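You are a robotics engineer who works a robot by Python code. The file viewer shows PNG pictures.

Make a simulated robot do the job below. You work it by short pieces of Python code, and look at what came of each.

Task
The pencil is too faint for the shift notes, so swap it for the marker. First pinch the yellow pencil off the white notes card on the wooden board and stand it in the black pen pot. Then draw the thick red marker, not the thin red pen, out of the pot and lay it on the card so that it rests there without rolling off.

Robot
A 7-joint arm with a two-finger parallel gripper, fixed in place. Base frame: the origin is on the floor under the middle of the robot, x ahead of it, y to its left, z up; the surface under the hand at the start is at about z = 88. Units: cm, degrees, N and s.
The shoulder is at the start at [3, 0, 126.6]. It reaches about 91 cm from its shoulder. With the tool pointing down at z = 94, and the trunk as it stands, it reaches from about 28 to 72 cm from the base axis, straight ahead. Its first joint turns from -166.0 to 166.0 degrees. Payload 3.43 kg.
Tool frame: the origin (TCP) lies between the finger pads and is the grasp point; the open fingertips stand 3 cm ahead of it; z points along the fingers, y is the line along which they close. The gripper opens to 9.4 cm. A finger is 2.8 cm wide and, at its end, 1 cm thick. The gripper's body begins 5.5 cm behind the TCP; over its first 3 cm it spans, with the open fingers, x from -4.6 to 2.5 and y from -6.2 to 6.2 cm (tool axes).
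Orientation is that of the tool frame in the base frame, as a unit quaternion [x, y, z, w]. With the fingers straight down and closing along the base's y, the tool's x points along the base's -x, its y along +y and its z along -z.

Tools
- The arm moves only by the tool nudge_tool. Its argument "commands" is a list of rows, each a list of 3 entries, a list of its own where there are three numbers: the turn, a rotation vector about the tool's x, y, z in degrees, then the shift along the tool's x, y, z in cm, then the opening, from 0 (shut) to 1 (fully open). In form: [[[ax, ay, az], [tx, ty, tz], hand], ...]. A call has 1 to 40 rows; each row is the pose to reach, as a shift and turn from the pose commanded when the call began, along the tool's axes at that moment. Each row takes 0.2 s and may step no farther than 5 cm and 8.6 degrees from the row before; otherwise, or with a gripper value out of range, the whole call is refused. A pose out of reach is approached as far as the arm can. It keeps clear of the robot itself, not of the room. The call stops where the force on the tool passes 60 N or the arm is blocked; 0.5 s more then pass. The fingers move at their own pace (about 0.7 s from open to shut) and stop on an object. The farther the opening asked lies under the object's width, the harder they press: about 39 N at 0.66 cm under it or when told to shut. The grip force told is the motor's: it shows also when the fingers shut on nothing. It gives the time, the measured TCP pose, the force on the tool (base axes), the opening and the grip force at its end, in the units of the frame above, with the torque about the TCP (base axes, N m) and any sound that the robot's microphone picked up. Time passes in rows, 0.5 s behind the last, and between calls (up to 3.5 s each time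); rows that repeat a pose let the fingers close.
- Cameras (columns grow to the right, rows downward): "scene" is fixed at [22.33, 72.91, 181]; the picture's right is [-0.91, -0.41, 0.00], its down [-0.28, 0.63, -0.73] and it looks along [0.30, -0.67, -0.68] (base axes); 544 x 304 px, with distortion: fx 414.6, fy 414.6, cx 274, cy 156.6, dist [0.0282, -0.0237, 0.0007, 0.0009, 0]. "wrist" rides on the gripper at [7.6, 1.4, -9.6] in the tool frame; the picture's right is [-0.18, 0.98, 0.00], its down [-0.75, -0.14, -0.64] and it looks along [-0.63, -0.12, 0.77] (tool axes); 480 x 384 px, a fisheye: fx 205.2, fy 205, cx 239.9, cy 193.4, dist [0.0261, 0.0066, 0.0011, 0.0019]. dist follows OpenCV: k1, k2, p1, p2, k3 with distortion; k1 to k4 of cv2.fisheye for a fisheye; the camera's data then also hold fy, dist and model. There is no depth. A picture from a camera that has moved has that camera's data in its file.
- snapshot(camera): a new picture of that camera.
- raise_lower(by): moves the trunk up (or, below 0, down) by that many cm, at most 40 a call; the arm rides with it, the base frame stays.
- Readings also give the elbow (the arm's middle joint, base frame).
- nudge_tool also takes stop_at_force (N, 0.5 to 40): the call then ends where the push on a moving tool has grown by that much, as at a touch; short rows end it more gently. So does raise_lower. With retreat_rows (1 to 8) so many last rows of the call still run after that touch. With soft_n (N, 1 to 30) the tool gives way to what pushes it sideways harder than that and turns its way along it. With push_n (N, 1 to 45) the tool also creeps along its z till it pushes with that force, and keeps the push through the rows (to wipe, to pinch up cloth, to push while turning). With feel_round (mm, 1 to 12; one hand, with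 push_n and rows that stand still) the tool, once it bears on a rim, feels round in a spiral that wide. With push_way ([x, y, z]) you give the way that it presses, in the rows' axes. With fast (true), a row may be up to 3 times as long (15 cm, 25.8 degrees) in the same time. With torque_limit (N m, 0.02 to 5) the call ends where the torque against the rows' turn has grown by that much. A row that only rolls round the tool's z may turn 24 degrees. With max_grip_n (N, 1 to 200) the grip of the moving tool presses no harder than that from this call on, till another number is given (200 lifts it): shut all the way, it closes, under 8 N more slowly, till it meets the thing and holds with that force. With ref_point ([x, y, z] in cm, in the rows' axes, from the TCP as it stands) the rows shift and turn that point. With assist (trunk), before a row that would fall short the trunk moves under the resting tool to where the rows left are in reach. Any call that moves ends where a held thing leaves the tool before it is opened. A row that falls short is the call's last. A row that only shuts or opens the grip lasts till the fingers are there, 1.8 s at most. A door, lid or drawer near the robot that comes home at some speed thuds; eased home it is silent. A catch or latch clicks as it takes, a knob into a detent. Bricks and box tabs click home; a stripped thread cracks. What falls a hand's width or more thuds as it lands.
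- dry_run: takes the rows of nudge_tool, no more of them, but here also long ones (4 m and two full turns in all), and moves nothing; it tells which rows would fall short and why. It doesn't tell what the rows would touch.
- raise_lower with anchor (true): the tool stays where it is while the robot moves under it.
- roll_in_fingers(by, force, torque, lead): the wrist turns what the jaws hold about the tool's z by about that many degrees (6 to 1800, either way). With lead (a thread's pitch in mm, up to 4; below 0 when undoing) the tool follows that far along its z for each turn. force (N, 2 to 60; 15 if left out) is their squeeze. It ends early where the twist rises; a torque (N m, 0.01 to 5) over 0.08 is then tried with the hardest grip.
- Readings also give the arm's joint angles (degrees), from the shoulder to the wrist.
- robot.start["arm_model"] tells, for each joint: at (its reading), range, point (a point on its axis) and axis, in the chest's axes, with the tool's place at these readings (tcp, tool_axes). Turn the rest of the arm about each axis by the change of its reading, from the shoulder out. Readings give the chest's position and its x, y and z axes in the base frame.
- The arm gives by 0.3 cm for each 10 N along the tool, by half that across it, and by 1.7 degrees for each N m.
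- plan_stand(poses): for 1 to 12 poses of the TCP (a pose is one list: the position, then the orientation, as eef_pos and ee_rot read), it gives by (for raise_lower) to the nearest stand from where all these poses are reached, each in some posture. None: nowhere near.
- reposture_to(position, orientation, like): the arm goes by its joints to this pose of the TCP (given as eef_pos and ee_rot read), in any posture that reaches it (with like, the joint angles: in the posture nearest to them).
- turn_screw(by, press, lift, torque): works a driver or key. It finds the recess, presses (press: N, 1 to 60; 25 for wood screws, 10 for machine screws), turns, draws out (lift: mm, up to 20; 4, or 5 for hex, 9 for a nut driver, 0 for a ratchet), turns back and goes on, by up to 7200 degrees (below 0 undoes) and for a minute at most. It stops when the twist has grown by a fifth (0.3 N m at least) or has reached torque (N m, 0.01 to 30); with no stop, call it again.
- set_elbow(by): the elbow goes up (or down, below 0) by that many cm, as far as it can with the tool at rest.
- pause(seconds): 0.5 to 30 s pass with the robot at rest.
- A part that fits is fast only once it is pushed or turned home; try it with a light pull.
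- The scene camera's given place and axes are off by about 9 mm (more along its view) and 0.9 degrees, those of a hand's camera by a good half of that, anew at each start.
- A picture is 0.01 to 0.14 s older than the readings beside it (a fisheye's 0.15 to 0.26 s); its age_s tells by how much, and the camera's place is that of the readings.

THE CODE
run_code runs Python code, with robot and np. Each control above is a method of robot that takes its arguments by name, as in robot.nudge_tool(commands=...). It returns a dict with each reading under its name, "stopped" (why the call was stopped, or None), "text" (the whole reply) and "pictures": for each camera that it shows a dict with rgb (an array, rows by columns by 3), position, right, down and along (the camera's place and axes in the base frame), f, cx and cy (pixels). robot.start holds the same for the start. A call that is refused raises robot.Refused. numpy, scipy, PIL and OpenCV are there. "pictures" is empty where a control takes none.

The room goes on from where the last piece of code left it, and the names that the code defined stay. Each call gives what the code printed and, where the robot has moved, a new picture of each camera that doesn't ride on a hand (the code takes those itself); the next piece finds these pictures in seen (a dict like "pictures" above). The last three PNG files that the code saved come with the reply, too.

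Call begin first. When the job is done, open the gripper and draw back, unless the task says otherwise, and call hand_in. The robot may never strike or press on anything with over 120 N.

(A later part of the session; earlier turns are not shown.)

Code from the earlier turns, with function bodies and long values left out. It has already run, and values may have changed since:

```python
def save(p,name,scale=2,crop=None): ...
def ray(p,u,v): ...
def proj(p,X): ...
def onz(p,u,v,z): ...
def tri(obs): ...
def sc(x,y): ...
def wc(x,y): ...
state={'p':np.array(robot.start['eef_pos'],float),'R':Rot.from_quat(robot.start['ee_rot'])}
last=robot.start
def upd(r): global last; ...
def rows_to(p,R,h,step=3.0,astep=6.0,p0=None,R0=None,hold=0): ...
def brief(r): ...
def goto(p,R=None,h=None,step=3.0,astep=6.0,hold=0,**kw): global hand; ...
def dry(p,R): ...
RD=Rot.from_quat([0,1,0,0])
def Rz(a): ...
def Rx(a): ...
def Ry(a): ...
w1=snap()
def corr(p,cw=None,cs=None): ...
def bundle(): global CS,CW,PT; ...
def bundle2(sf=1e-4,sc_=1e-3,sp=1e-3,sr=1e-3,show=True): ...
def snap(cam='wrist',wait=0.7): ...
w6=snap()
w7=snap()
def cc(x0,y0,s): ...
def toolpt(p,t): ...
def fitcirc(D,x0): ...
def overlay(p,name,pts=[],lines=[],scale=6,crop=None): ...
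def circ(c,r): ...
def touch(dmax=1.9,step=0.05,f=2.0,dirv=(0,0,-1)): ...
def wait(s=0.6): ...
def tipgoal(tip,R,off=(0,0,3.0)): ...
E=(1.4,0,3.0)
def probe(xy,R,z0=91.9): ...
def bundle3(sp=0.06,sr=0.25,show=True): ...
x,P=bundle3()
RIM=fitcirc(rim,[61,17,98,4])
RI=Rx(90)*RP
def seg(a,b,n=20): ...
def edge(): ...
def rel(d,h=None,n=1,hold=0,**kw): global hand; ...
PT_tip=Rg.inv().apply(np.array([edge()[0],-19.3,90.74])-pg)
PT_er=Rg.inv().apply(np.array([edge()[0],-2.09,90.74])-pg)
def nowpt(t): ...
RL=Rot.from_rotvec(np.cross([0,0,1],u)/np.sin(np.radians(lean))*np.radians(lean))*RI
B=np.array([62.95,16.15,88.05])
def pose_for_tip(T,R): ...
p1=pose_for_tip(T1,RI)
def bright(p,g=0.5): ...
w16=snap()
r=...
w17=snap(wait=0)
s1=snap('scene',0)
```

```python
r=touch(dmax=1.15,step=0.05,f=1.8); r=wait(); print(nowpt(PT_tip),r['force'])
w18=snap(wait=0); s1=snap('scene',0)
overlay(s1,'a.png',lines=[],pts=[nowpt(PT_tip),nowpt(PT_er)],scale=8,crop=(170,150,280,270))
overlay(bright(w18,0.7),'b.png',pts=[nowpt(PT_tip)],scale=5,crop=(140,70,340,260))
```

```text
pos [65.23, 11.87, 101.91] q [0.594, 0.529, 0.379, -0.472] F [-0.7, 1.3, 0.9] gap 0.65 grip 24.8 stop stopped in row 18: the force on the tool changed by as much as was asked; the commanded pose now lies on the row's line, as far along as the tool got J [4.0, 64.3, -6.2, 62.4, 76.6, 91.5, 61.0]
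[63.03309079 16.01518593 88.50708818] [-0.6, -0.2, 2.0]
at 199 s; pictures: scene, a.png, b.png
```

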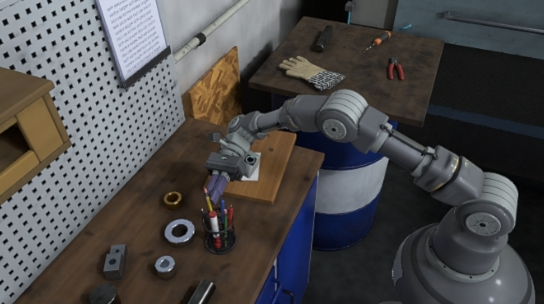

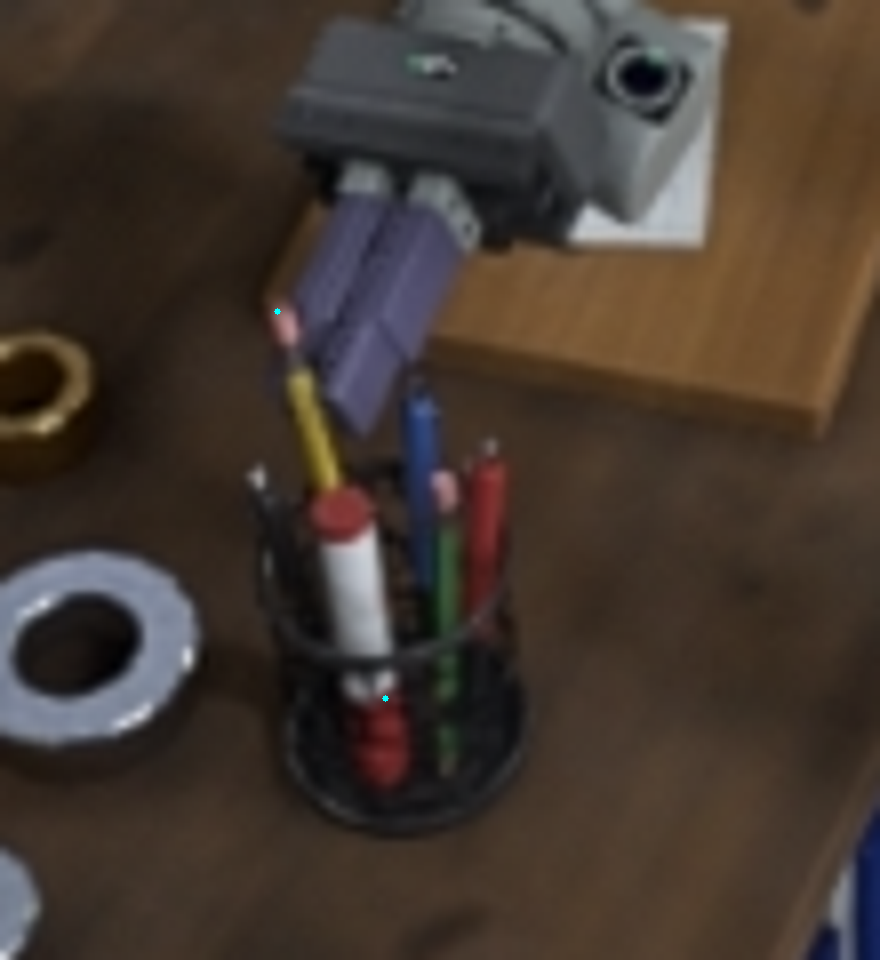

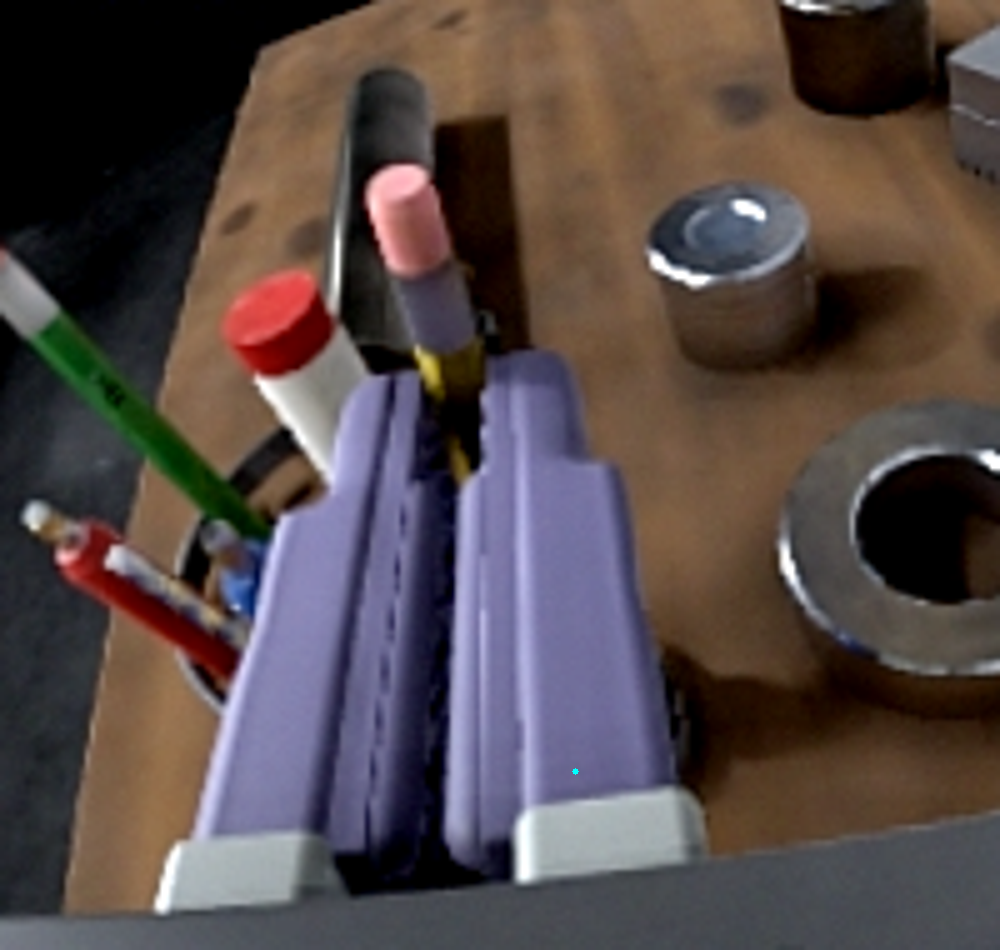

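```python
rel([0,0,0],h=0.12,hold=1)
rel([0,0,0],h=0.19,hold=2)
w19=snap()
zt=state['R'].apply([0,0,1])
rel(-3*zt+np.array([0.3,0,0.5]),n=10)
rel(-2*zt+np.array([0,0,6]),n=8)
rel([0,0,0],h=0.8)
w20=snap(); s1=snap('scene',0)
overlay(s1,'a.png',scale=8,crop=(170,150,280,270))
overlay(bright(w19,0.7),'b.png',scale=4,crop=(140,70,340,260))
overlay(bright(w20,0.7),'c.png',scale=5,crop=(140,70,340,260))
```

```text
pos [65.24, 12.0, 101.86] q [0.595, 0.529, 0.379, -0.472] F [-0.5, 0.4, -0.3] gap 1.13 grip 0.0 stop None J [3.9, 64.1, -6.2, 62.7, 76.6, 91.4, 60.9]
pos [65.27, 11.99, 101.81] q [0.595, 0.528, 0.38, -0.471] F [-0.6, 0.2, 0.4] gap 1.76 grip 0.0 stop None J [4.0, 64.3, -6.2, 62.5, 76.6, 91.4, 61.0]
pos [65.42, 9.11, 102.99] q [0.595, 0.528, 0.38, -0.471] F [-0.2, -0.2, 0.1] gap 1.76 grip 0.1 stop None J [6.4, 64.2, -6.5, 60.2, 75.4, 94.1, 62.5]
pos [65.77, 7.03, 109.47] q [0.595, 0.528, 0.38, -0.471] F [0.5, 0.3, -0.5] gap 1.76 grip 0.1 stop None J [8.4, 59.7, -6.2, 57.6, 74.3, 97.5, 68.8]
pos [65.75, 7.18, 109.67] q [0.595, 0.528, 0.38, -0.472] F [0.5, -0.3, -0.2] gap 7.53 grip 0.0 stop None J [8.4, 59.7, -6.1, 57.4, 74.3, 97.6, 69.0]
at 208 s; pictures: scene, a.png, b.png, c.png
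```

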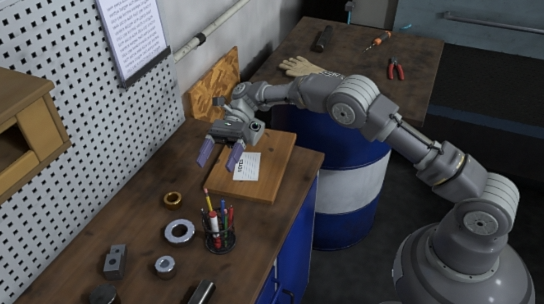

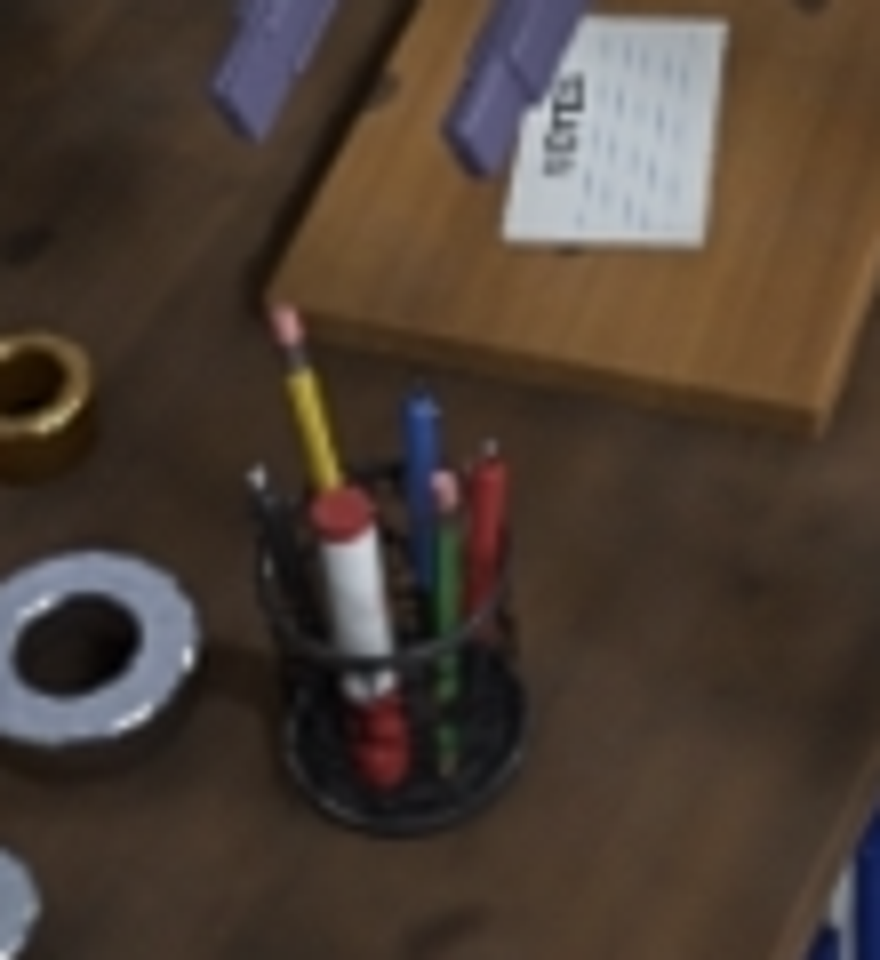

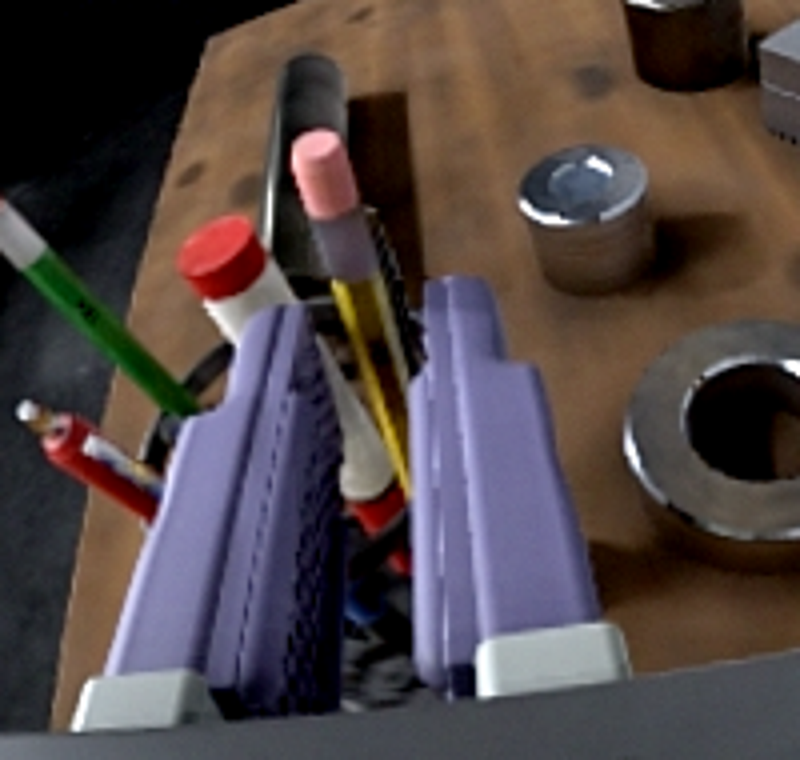

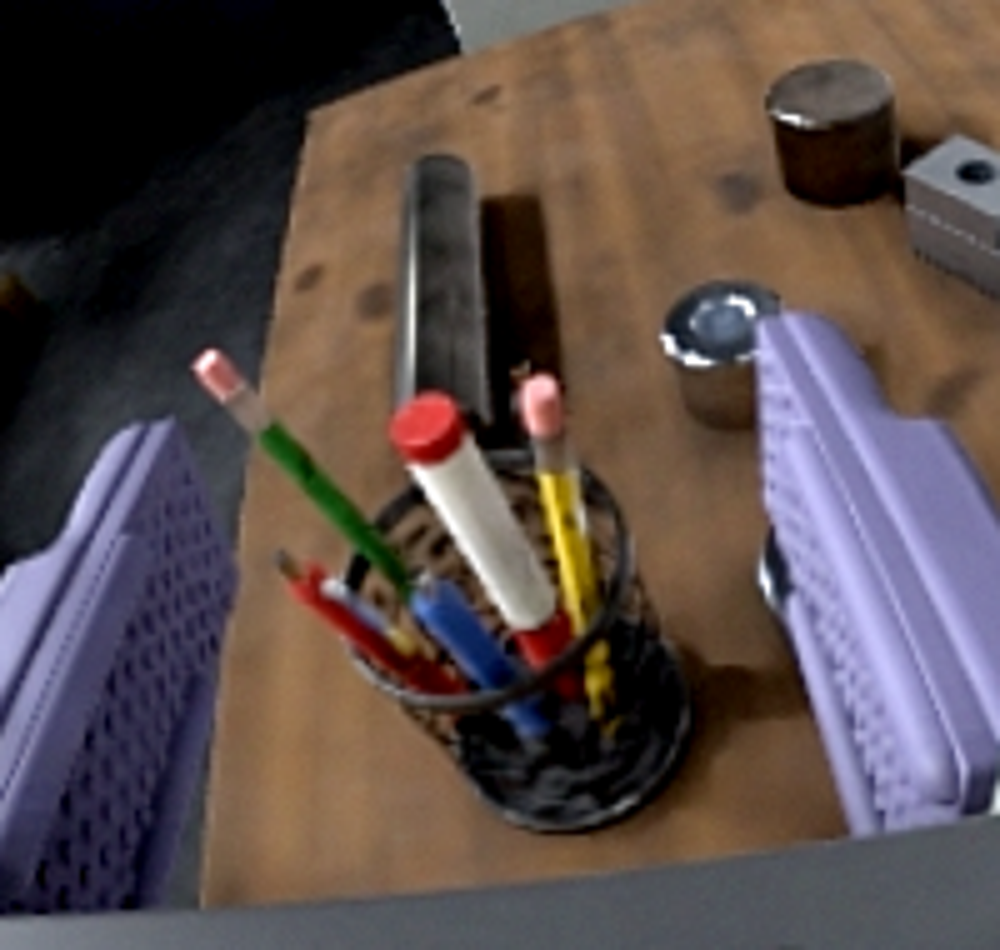

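```python
goto([60,0,117],RI,step=2)
goto([56,2,118],Rz(-45)*RD,step=2,astep=5)
goto([54,12,117],RD,step=2,astep=5)
beta=60; azm=-3.5
RM=Rz(azm)*Ry(-beta)*RD
C=(-1.4,0,3.0)
mk=P['mk']; ad=Rz(azm).apply([1,0,0])
pm=tipgoal([*(mk+0.68*ad)[:2],100.8],RM,C); print(pm)
for n in ['blue','blk','mk','red','gr']: print(n,RM.inv().apply(P[n]-pm).round(1))
RLAY=Rz(-48-180)*Ry(90-beta)*RD
print('lay: marker down-axis',(RLAY*RM.inv()).apply([0,0,-1]).round(2),'tool z',RLAY.apply([0,0,1]).round(2),'tool x',RLAY.apply([1,0,0]).round(2))
cardc=(P['c1']+P['c2']+P['c3']+P['c4'])/4; print(cardc)
MT_top=RM.inv().apply(np.array([mk[0],mk[1],101.8])-pm); MT_bot=RM.inv().apply(np.array([mk[0],mk[1],88.2])-pm); MT_mid=(MT_top+MT_bot)/2
play=np.array([cardc[0],cardc[1],91.3])-RLAY.apply(MT_mid); print(play)
def chain(wps,h=0.3,step=8,astep=15):
    rows=[];p0=state['p'];R0=state['R']
    for p,R in wps:
        rows+=rows_to(p,R,h,step,astep,p0=p0,R0=R0);p0=np.array(p,float);R0=R
    return rows
zt=RM.apply([0,0,1])
rows=chain([(pm-9*zt+[0,0,3],RM),(pm,RM),(pm+[0,0,19],RM),([55,0,116],RD),([58,-4,110],Rz(66)*RD),(play+[0,0,12],RLAY),(play,RLAY)])
print(len(rows),robot.dry_run(commands=rows)['text'])
```

```text
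pos [59.97, 0.04, 117.04] q [0.58, 0.58, 0.404, -0.405] F [0.8, 0.7, -0.5] gap 7.53 grip 0.0 stop None J [12.3, 44.8, -11.2, 71.1, 69.6, 101.5, 57.6]
pos [55.87, 2.04, 117.84] q [0.382, 0.924, 0.001, -0.001] F [0.1, 0.4, 0.7] gap 7.53 grip 0.1 stop None J [-18.1, 27.5, -24.0, 78.1, 11.3, 76.7, 38.9]
pos [54.19, 11.72, 116.94] q [0.0, 1.0, -0.002, 0.001] F [0.4, 0.1, 0.6] gap 7.53 grip 0.1 stop None J [-21.9, 26.0, -12.9, 80.4, 5.5, 74.1, 8.7]
[ 59.19982125  18.53609358 101.08756443]
blue [-2.7 -5.1  2. ]
blk [-3.7  0.4  3.8]
mk [-1.9  0.   1.9]
red [-1.  -3.8 -1. ]
gr [-3.   0.1 -3.4]
lay: marker down-axis [ 0.67 -0.74 -0.  ] tool z [ 0.33 -0.37 -0.87] tool x [ 0.58 -0.64  0.5 ]
[ 67.02024688 -10.69579256  90.28634408]
[62.94687119 -6.17185055 93.91807621]
26 every row is in reach
at 216 s; pictures: scene
```

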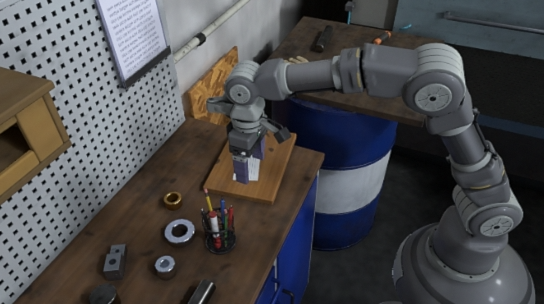

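```python
hand=0.31
goto(pm-10*zt+[0,0,6],RM,step=2,astep=5)
goto(pm-9*zt+[0,0,1],RM,step=1)
w21=snap(); s1=snap('scene',0); brief(last)
mkl=seg([mk[0],mk[1],88.2],[mk[0],mk[1],101.8])
overlay(bright(w21,0.7),'a.png',lines=[mkl,circ([mk[0],mk[1],101.8],0.88),circ(RIM,RIM[3])],pts=[P[n] for n in ['gr','red','blue','blk']],scale=4.5,crop=(140,20,340,260))
overlay(s1,'b.png',scale=5,crop=(170,110,370,280))
```

```text
pos [50.36, 19.14, 112.19] q [0.026, 0.866, -0.014, 0.5] F [-0.8, 0.7, -0.5] gap 2.93 grip 0.1 stop None J [-99.1, 54.5, -89.8, 128.2, -59.3, -20.1, 111.5]
pos [51.48, 19.13, 106.44] q [0.027, 0.866, -0.015, 0.5] F [-0.8, 0.2, 0.4] gap 2.93 grip 0.1 stop None J [-94.4, 65.9, -85.3, 128.8, -46.9, -27.4, 109.0]
pos [51.48, 19.12, 106.45] q [0.027, 0.866, -0.015, 0.5] F [-0.2, -1.0, 0.2] gap 2.93 grip 0.1 stop None J [-94.4, 65.8, -85.3, 128.8, -47.0, -27.4, 109.0]
at 222 s; pictures: scene, a.png, b.png
```

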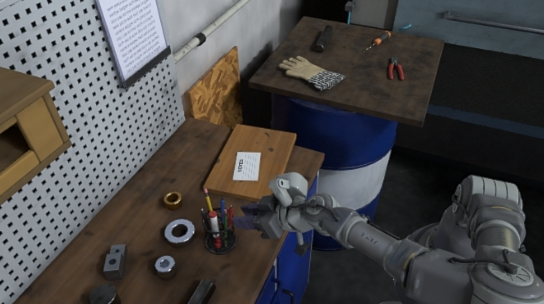

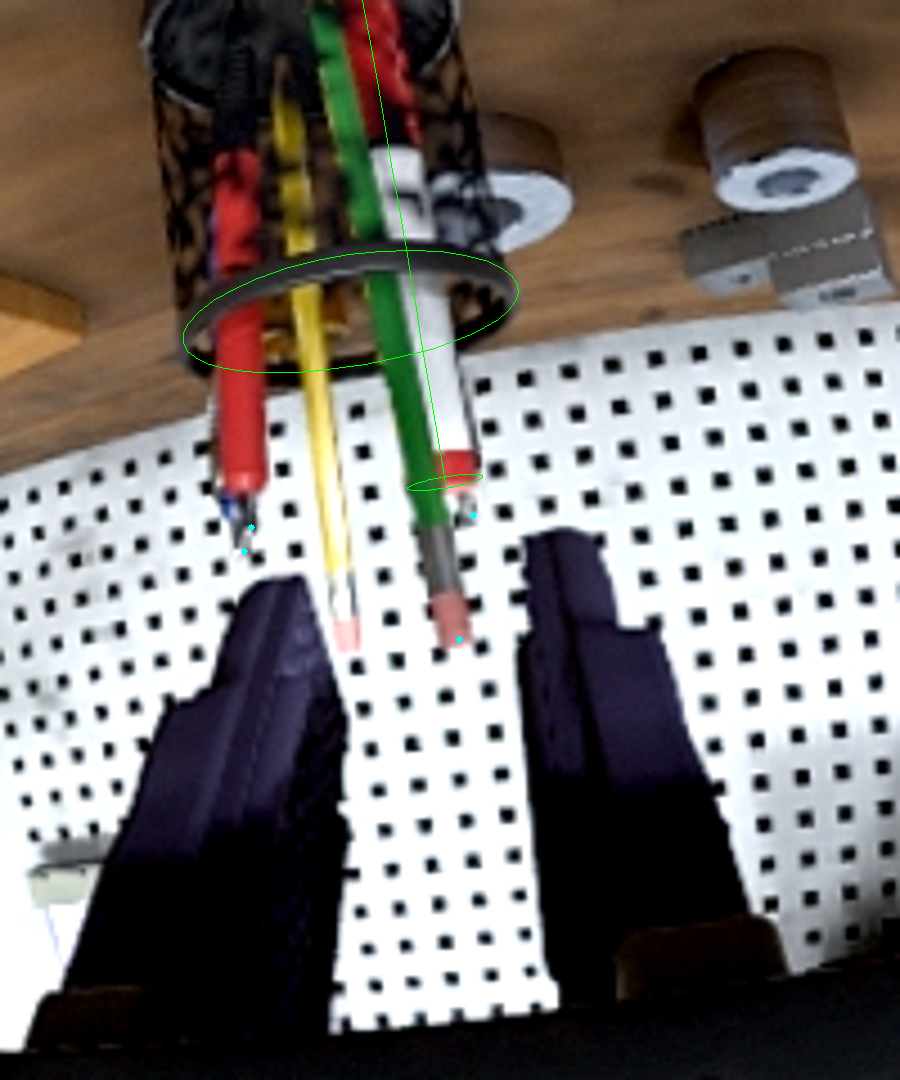

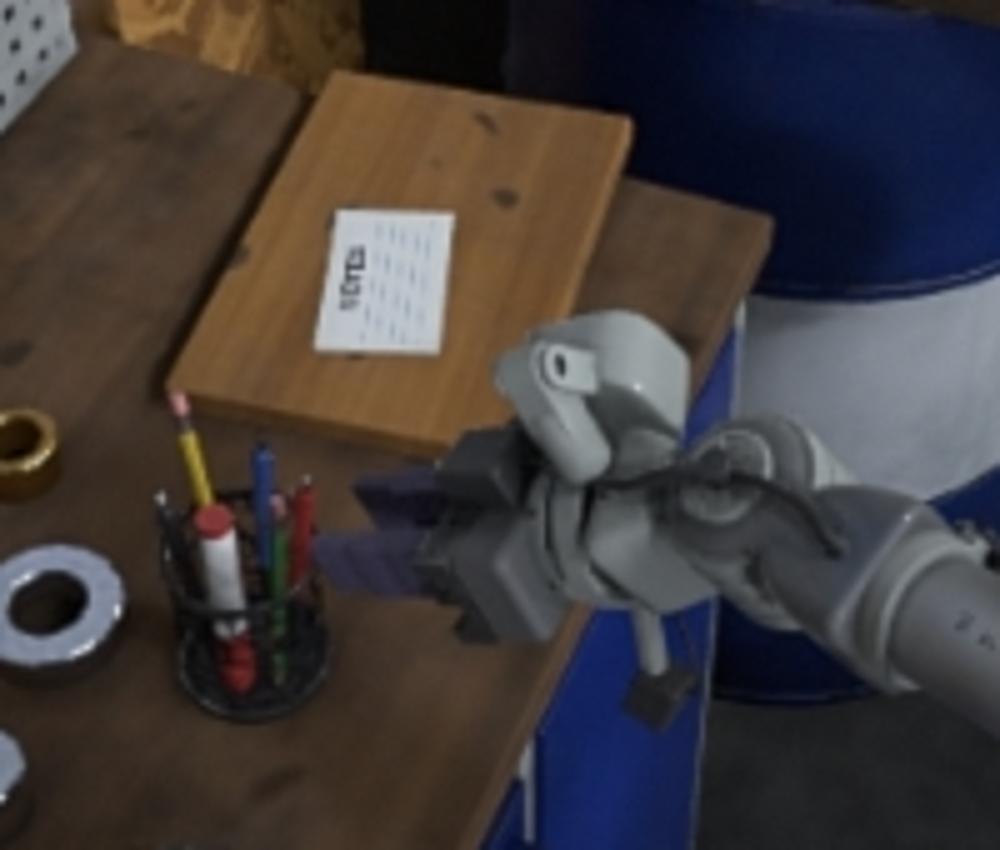

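```python
goto(pm-6*zt+[0,0,0.3],RM,step=0.6,stop_at_force=3); wait()
print(RM.inv().apply(state['p']-pm).round(2))
goto(pm-3*zt,RM,step=0.4,stop_at_force=2.5)
w22=snap(); s1=snap('scene',0); brief(last); print(RM.inv().apply(state['p']-pm).round(2))
overlay(w22,'a.png',lines=[mkl,circ([mk[0],mk[1],101.8],0.88),circ(RIM,RIM[3])],pts=[P[n] for n in ['gr','red','blue','blk']],scale=4.5,crop=(140,20,340,260))
overlay(s1,'b.png',scale=8,crop=(180,160,300,270))
```

```text
pos [54.0, 18.67, 104.6] q [0.027, 0.866, -0.015, 0.5] F [-0.1, -0.5, -0.6] gap 2.93 grip 0.0 stop None J [-89.3, 69.1, -82.5, 125.6, -43.3, -29.4, 107.8]
[-0.41 -0.17 -6.23]
pos [56.66, 18.81, 102.57] q [0.027, 0.866, -0.014, 0.5] F [0.3, -1.1, -0.5] gap 2.93 grip 0.0 stop None J [-84.7, 72.7, -80.0, 121.1, -40.8, -30.1, 108.5]
pos [56.64, 18.81, 102.57] q [0.026, 0.866, -0.014, 0.499] F [0.0, 1.0, 0.7] gap 2.93 grip 0.1 stop None J [-84.8, 72.7, -80.0, 121.1, -40.8, -30.1, 108.5]
[ 0.    0.12 -2.97]
at 227 s; pictures: scene, a.png, b.png
```

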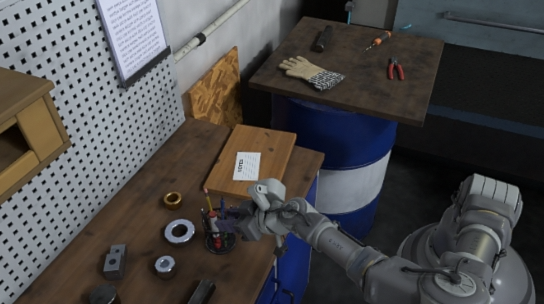

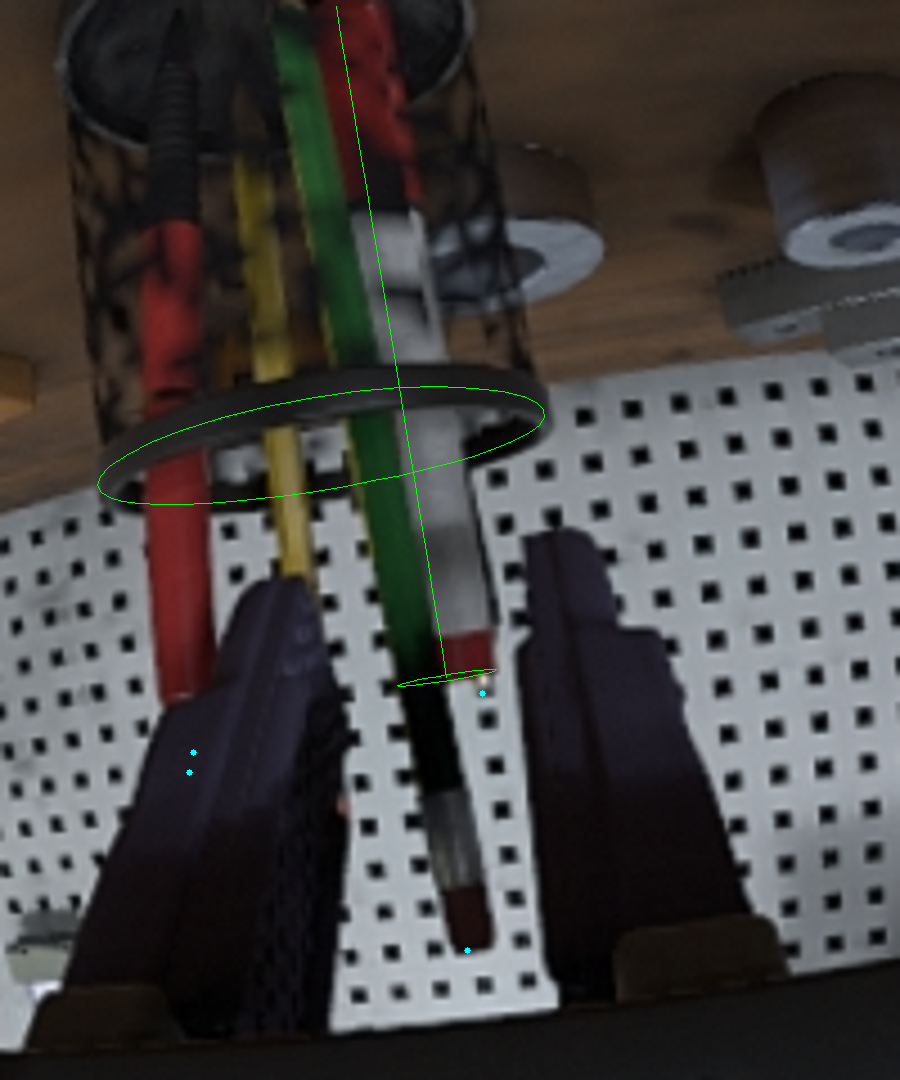

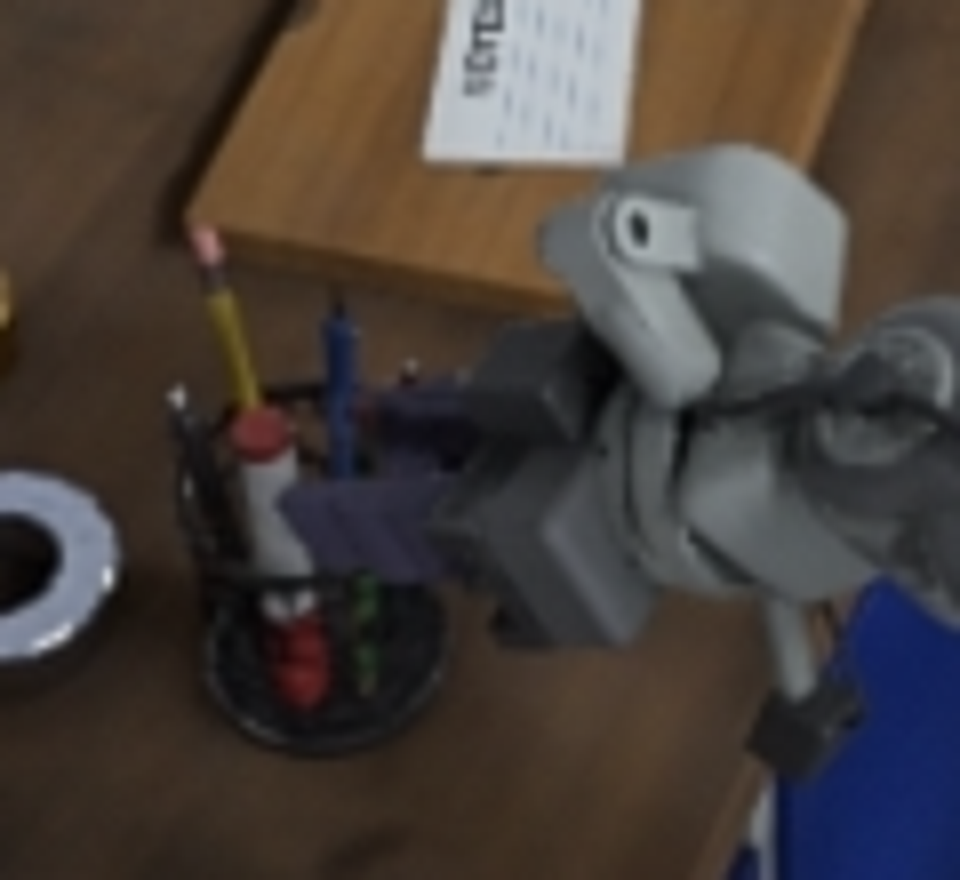

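```python
goto(pm,RM,step=0.3,stop_at_force=2.5); wait()
e=RM.inv().apply(state['p']-pm); print(e.round(2))
if np.linalg.norm(e)>0.13:
    goto(pm,RM,step=0.1,stop_at_force=2.5); wait(); print(RM.inv().apply(state['p']-pm).round(2))
w23=snap(wait=0); s1=snap('scene',0); print('corner',nowpt(C).round(2),'low',nowpt(E).round(2))
overlay(w23,'a.png',lines=[mkl,circ([mk[0],mk[1],101.8],0.88),circ(RIM,RIM[3])],pts=[P[n] for n in ['gr','red','blue','blk']],scale=4.5,crop=(140,20,340,260))
overlay(s1,'b.png',scale=8,crop=(180,160,300,270))
```

```text
pos [59.15, 18.46, 100.97] q [0.025, 0.865, -0.018, 0.502] F [0.8, 0.4, -0.7] gap 2.93 grip 0.0 stop None J [-80.7, 75.3, -78.8, 116.8, -40.0, -30.4, 109.1]
[ 0.1  -0.05 -0.01]
corner [ 62.43  18.29 100.73] low [61.04 18.36 98.3 ]
at 231 s; pictures: scene, a.png, b.png
```

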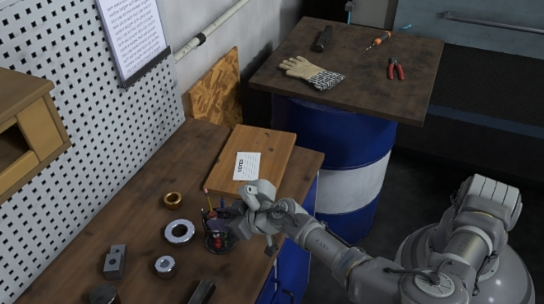

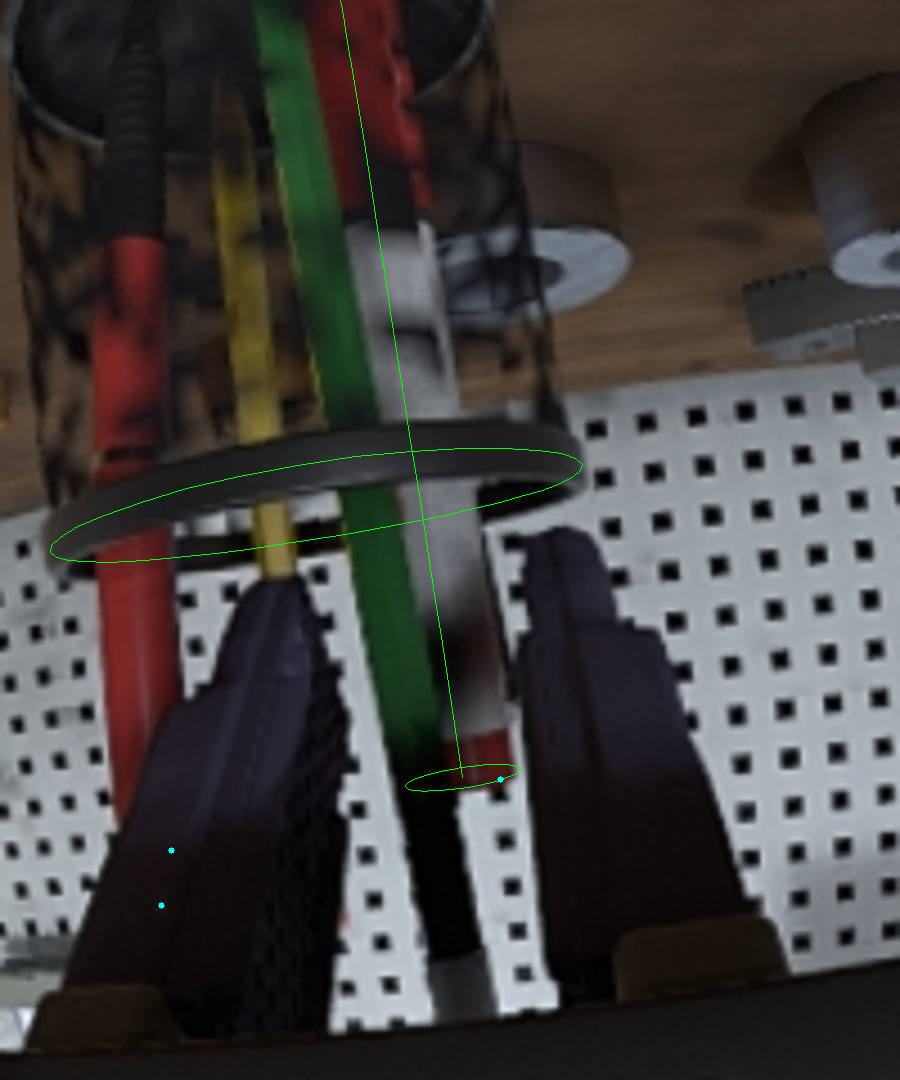

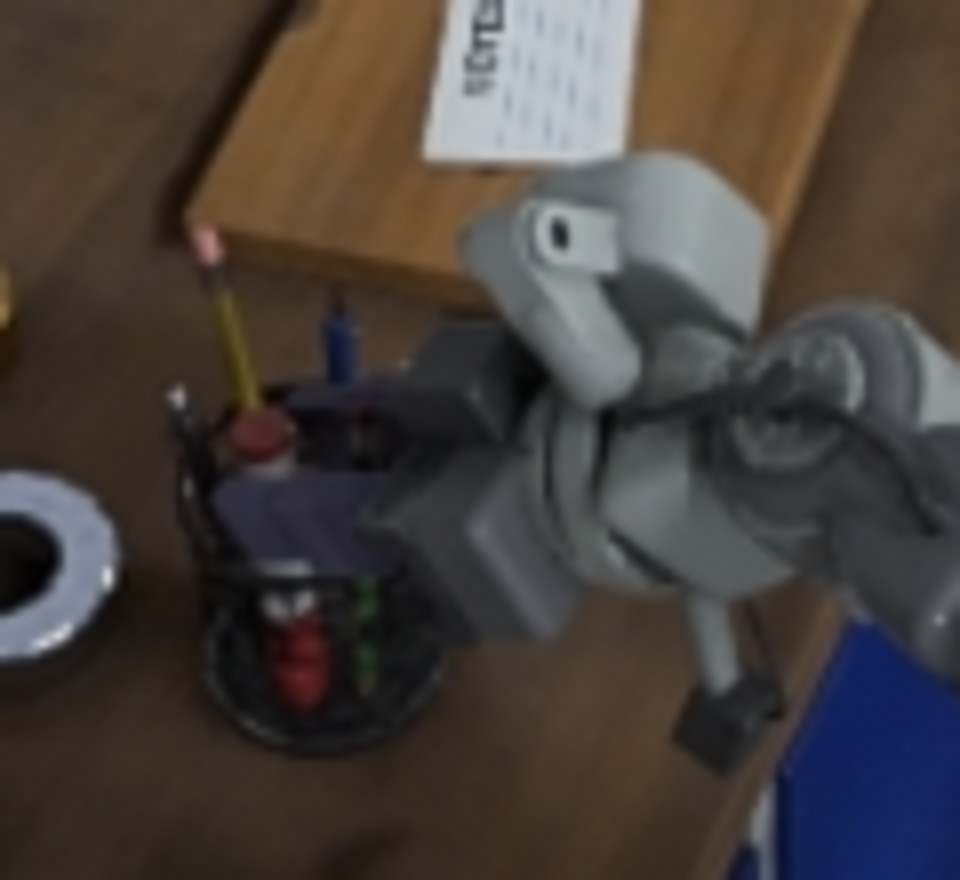

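```python
rel([0,0,0],h=0.235)
rel([0,0,0],h=0.0,hold=4,max_grip_n=20)
w24=snap(); brief(last)
Rg=state['R'];pg=state['p'].copy()
MT_top=Rg.inv().apply(np.array([mk[0],mk[1],101.9])-pg); MT_bot=Rg.inv().apply(np.array([mk[0],mk[1],88.25])-pg); MT_top[1]=0;MT_bot[1]=0; MT_mid=(MT_top+MT_bot)/2
print(MT_top,MT_bot)
rel([0,0,2],n=8,stop_at_force=4)
w25=snap(); s1=snap('scene',0); brief(last)
overlay(w24,'a.png',lines=[mkl],scale=4,crop=(140,0,340,260))
overlay(w25,'b.png',lines=[seg(nowpt(MT_top),nowpt(MT_bot))],scale=4,crop=(140,0,340,260))
overlay(s1,'c.png',scale=8,crop=(180,160,300,270))
```

```text
pos [59.12, 18.36, 101.09] q [0.025, 0.865, -0.018, 0.501] F [-0.4, 0.9, -0.5] gap 2.27 grip 0.0 stop None J [-80.8, 75.2, -78.8, 116.9, -40.0, -30.3, 109.0]
pos [59.17, 18.41, 101.12] q [0.025, 0.864, -0.018, 0.502] F [-1.0, 0.3, 1.8] gap 1.57 grip 19.0 stop None J [-80.8, 75.2, -78.7, 116.8, -40.0, -30.1, 109.0]
pos [59.17, 18.41, 101.11] q [0.025, 0.864, -0.018, 0.502] F [-0.7, -0.1, 0.7] gap 1.57 grip 18.9 stop None J [-80.8, 75.2, -78.8, 116.8, -40.0, -30.2, 109.0]
[-1.99410155  0.          1.90237768] [9.86549248 0.         8.66002559]
pos [59.14, 18.41, 103.09] q [0.024, 0.865, -0.019, 0.501] F [0.0, 0.0, -0.2] gap 1.57 grip 18.0 stop None J [-81.0, 71.9, -79.6, 116.6, -43.6, -28.9, 109.5]
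pos [59.15, 18.43, 103.09] q [0.024, 0.865, -0.019, 0.501] F [0.1, -0.4, -0.4] gap 1.57 grip 19.1 stop None J [-81.0, 71.9, -79.6, 116.5, -43.6, -28.9, 109.5]
at 237 s; pictures: scene, a.png, b.png, c.png
```

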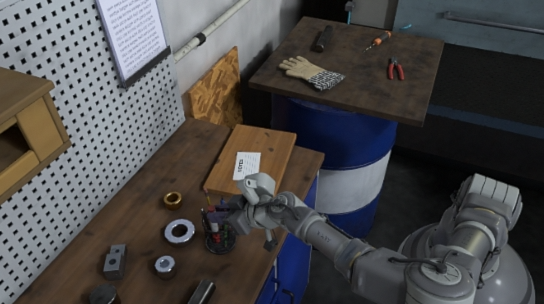

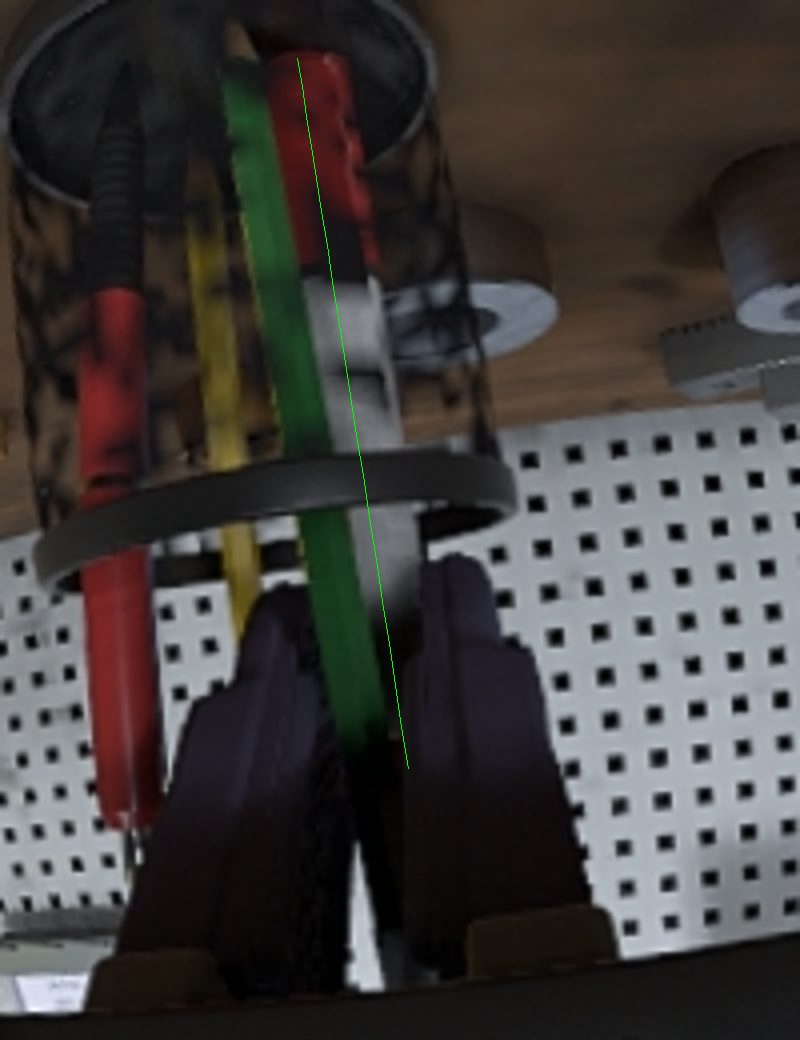

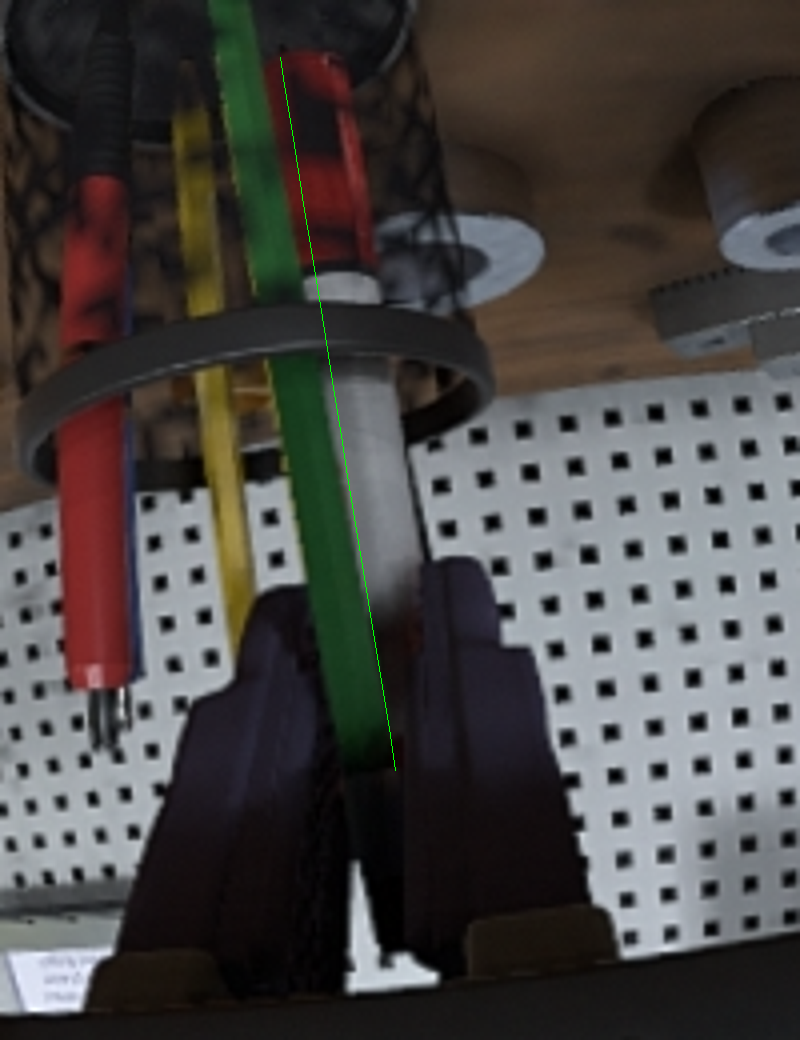

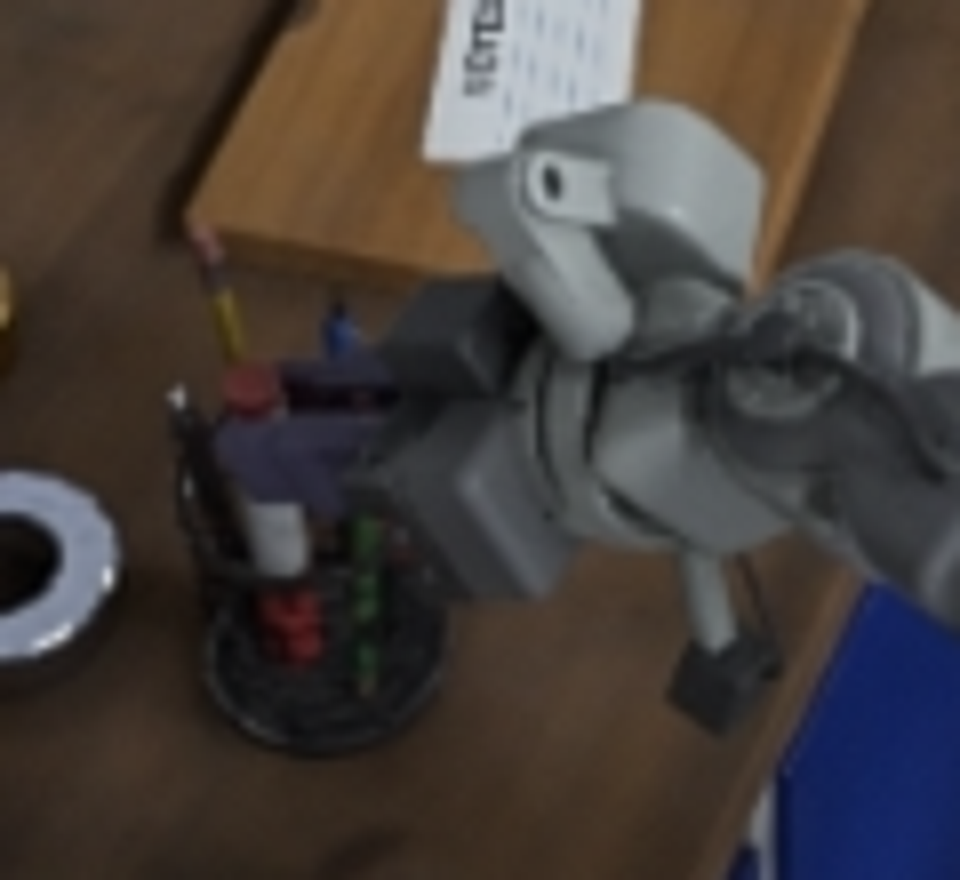

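```python
rel([0,0,9],n=20,stop_at_force=4)
rel([0,0,9],n=12)
w26=snap(); s1=snap('scene',0); brief(last); print(nowpt(MT_bot))
overlay(bright(w26,0.7),'b.png',lines=[seg(nowpt(MT_top),nowpt(MT_bot))],scale=4,crop=(120,0,340,260))
overlay(s1,'c.png',pts=[nowpt(MT_top),nowpt(MT_bot)],scale=6,crop=(170,100,310,270))
```

```text
pos [59.22, 18.41, 112.12] q [0.025, 0.865, -0.019, 0.501] F [0.3, -0.4, -0.4] gap 1.56 grip 18.6 stop None J [-82.5, 55.7, -81.8, 114.2, -62.5, -20.8, 113.8]
pos [59.18, 18.39, 121.01] q [0.024, 0.865, -0.017, 0.501] F [0.0, 0.7, -0.5] gap 1.56 grip 18.5 stop None J [-85.6, 44.8, -86.5, 107.9, -100.3, -18.0, 142.3]
pos [59.2, 18.37, 121.03] q [0.024, 0.865, -0.018, 0.501] F [0.2, 0.1, -1.2] gap 1.56 grip 18.0 stop None J [-85.6, 44.8, -86.4, 107.9, -100.2, -17.9, 142.2]
[ 61.79522119  18.12378276 108.16422411]
at 245 s; pictures: scene, b.png, c.png
```

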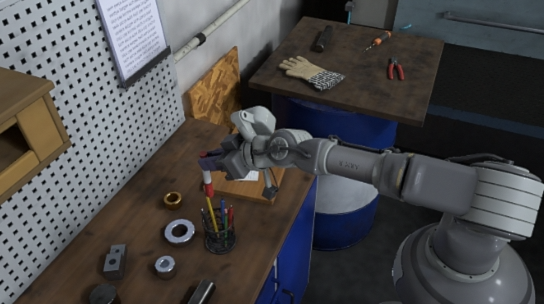

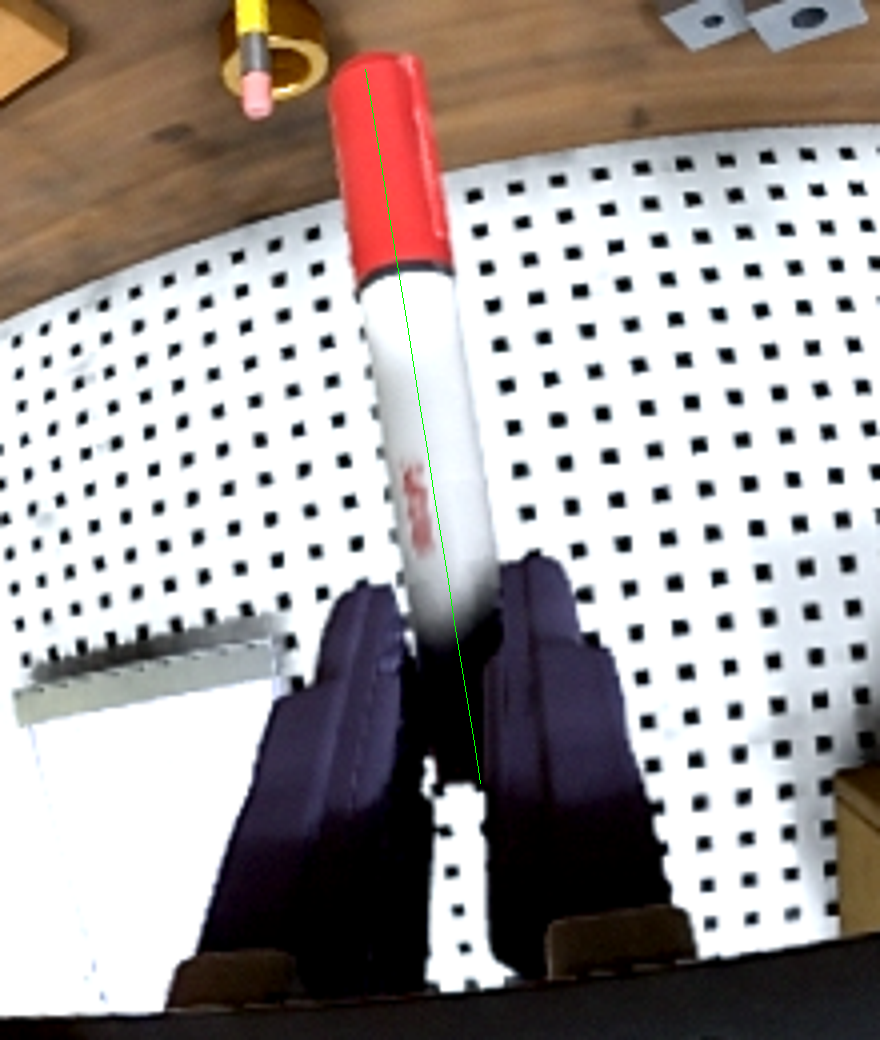

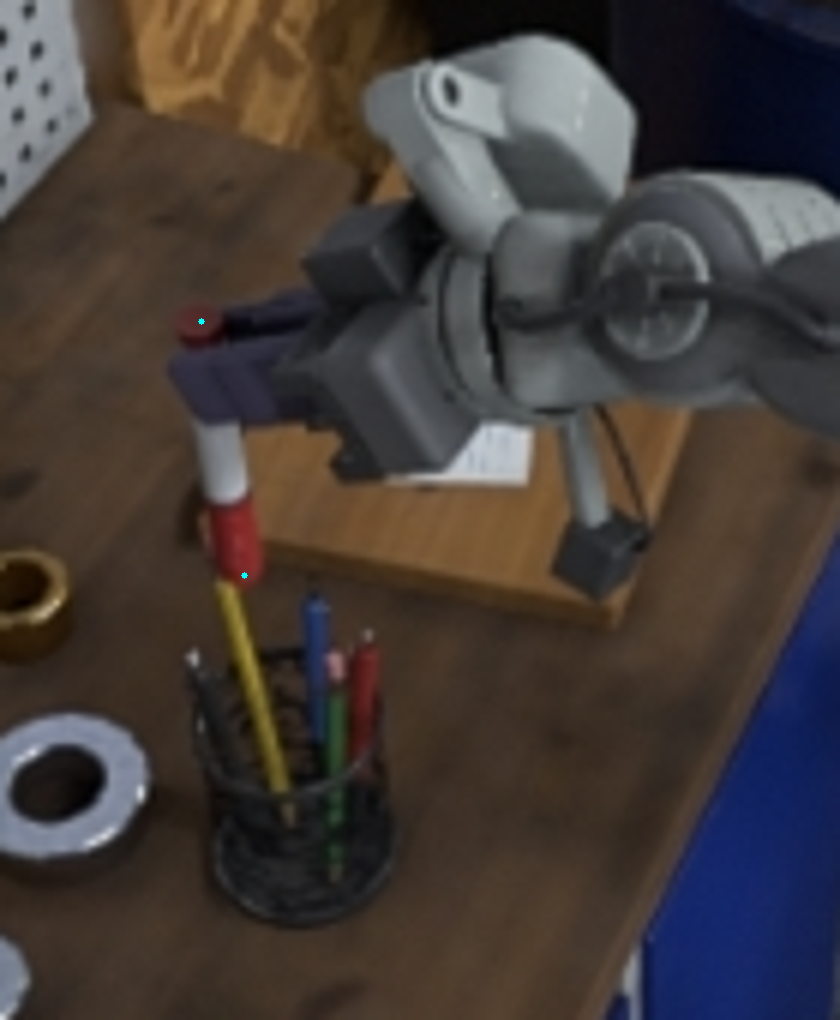

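```python
save(w26,'a.png',12,(185,5,255,85))
save(s1,'b.png',20,(195,165,225,205))
play=np.array([cardc[0],cardc[1],91.3])-RLAY.apply(MT_mid); print(play)
rows=chain([([54,8,121],Ry(-30)*RD),([55,0,117],RD),([58,-4,110],Rz(66)*RD),(play+[0,0,12],RLAY),(play,RLAY)],h=0,step=5,astep=8.5)
print(len(rows),robot.dry_run(commands=rows[:40])['text'])
```

```text
[62.97266709 -6.2004998  93.90580705]
28 every row is in reach
at 245 s; pictures: scene, a.png, b.png
```

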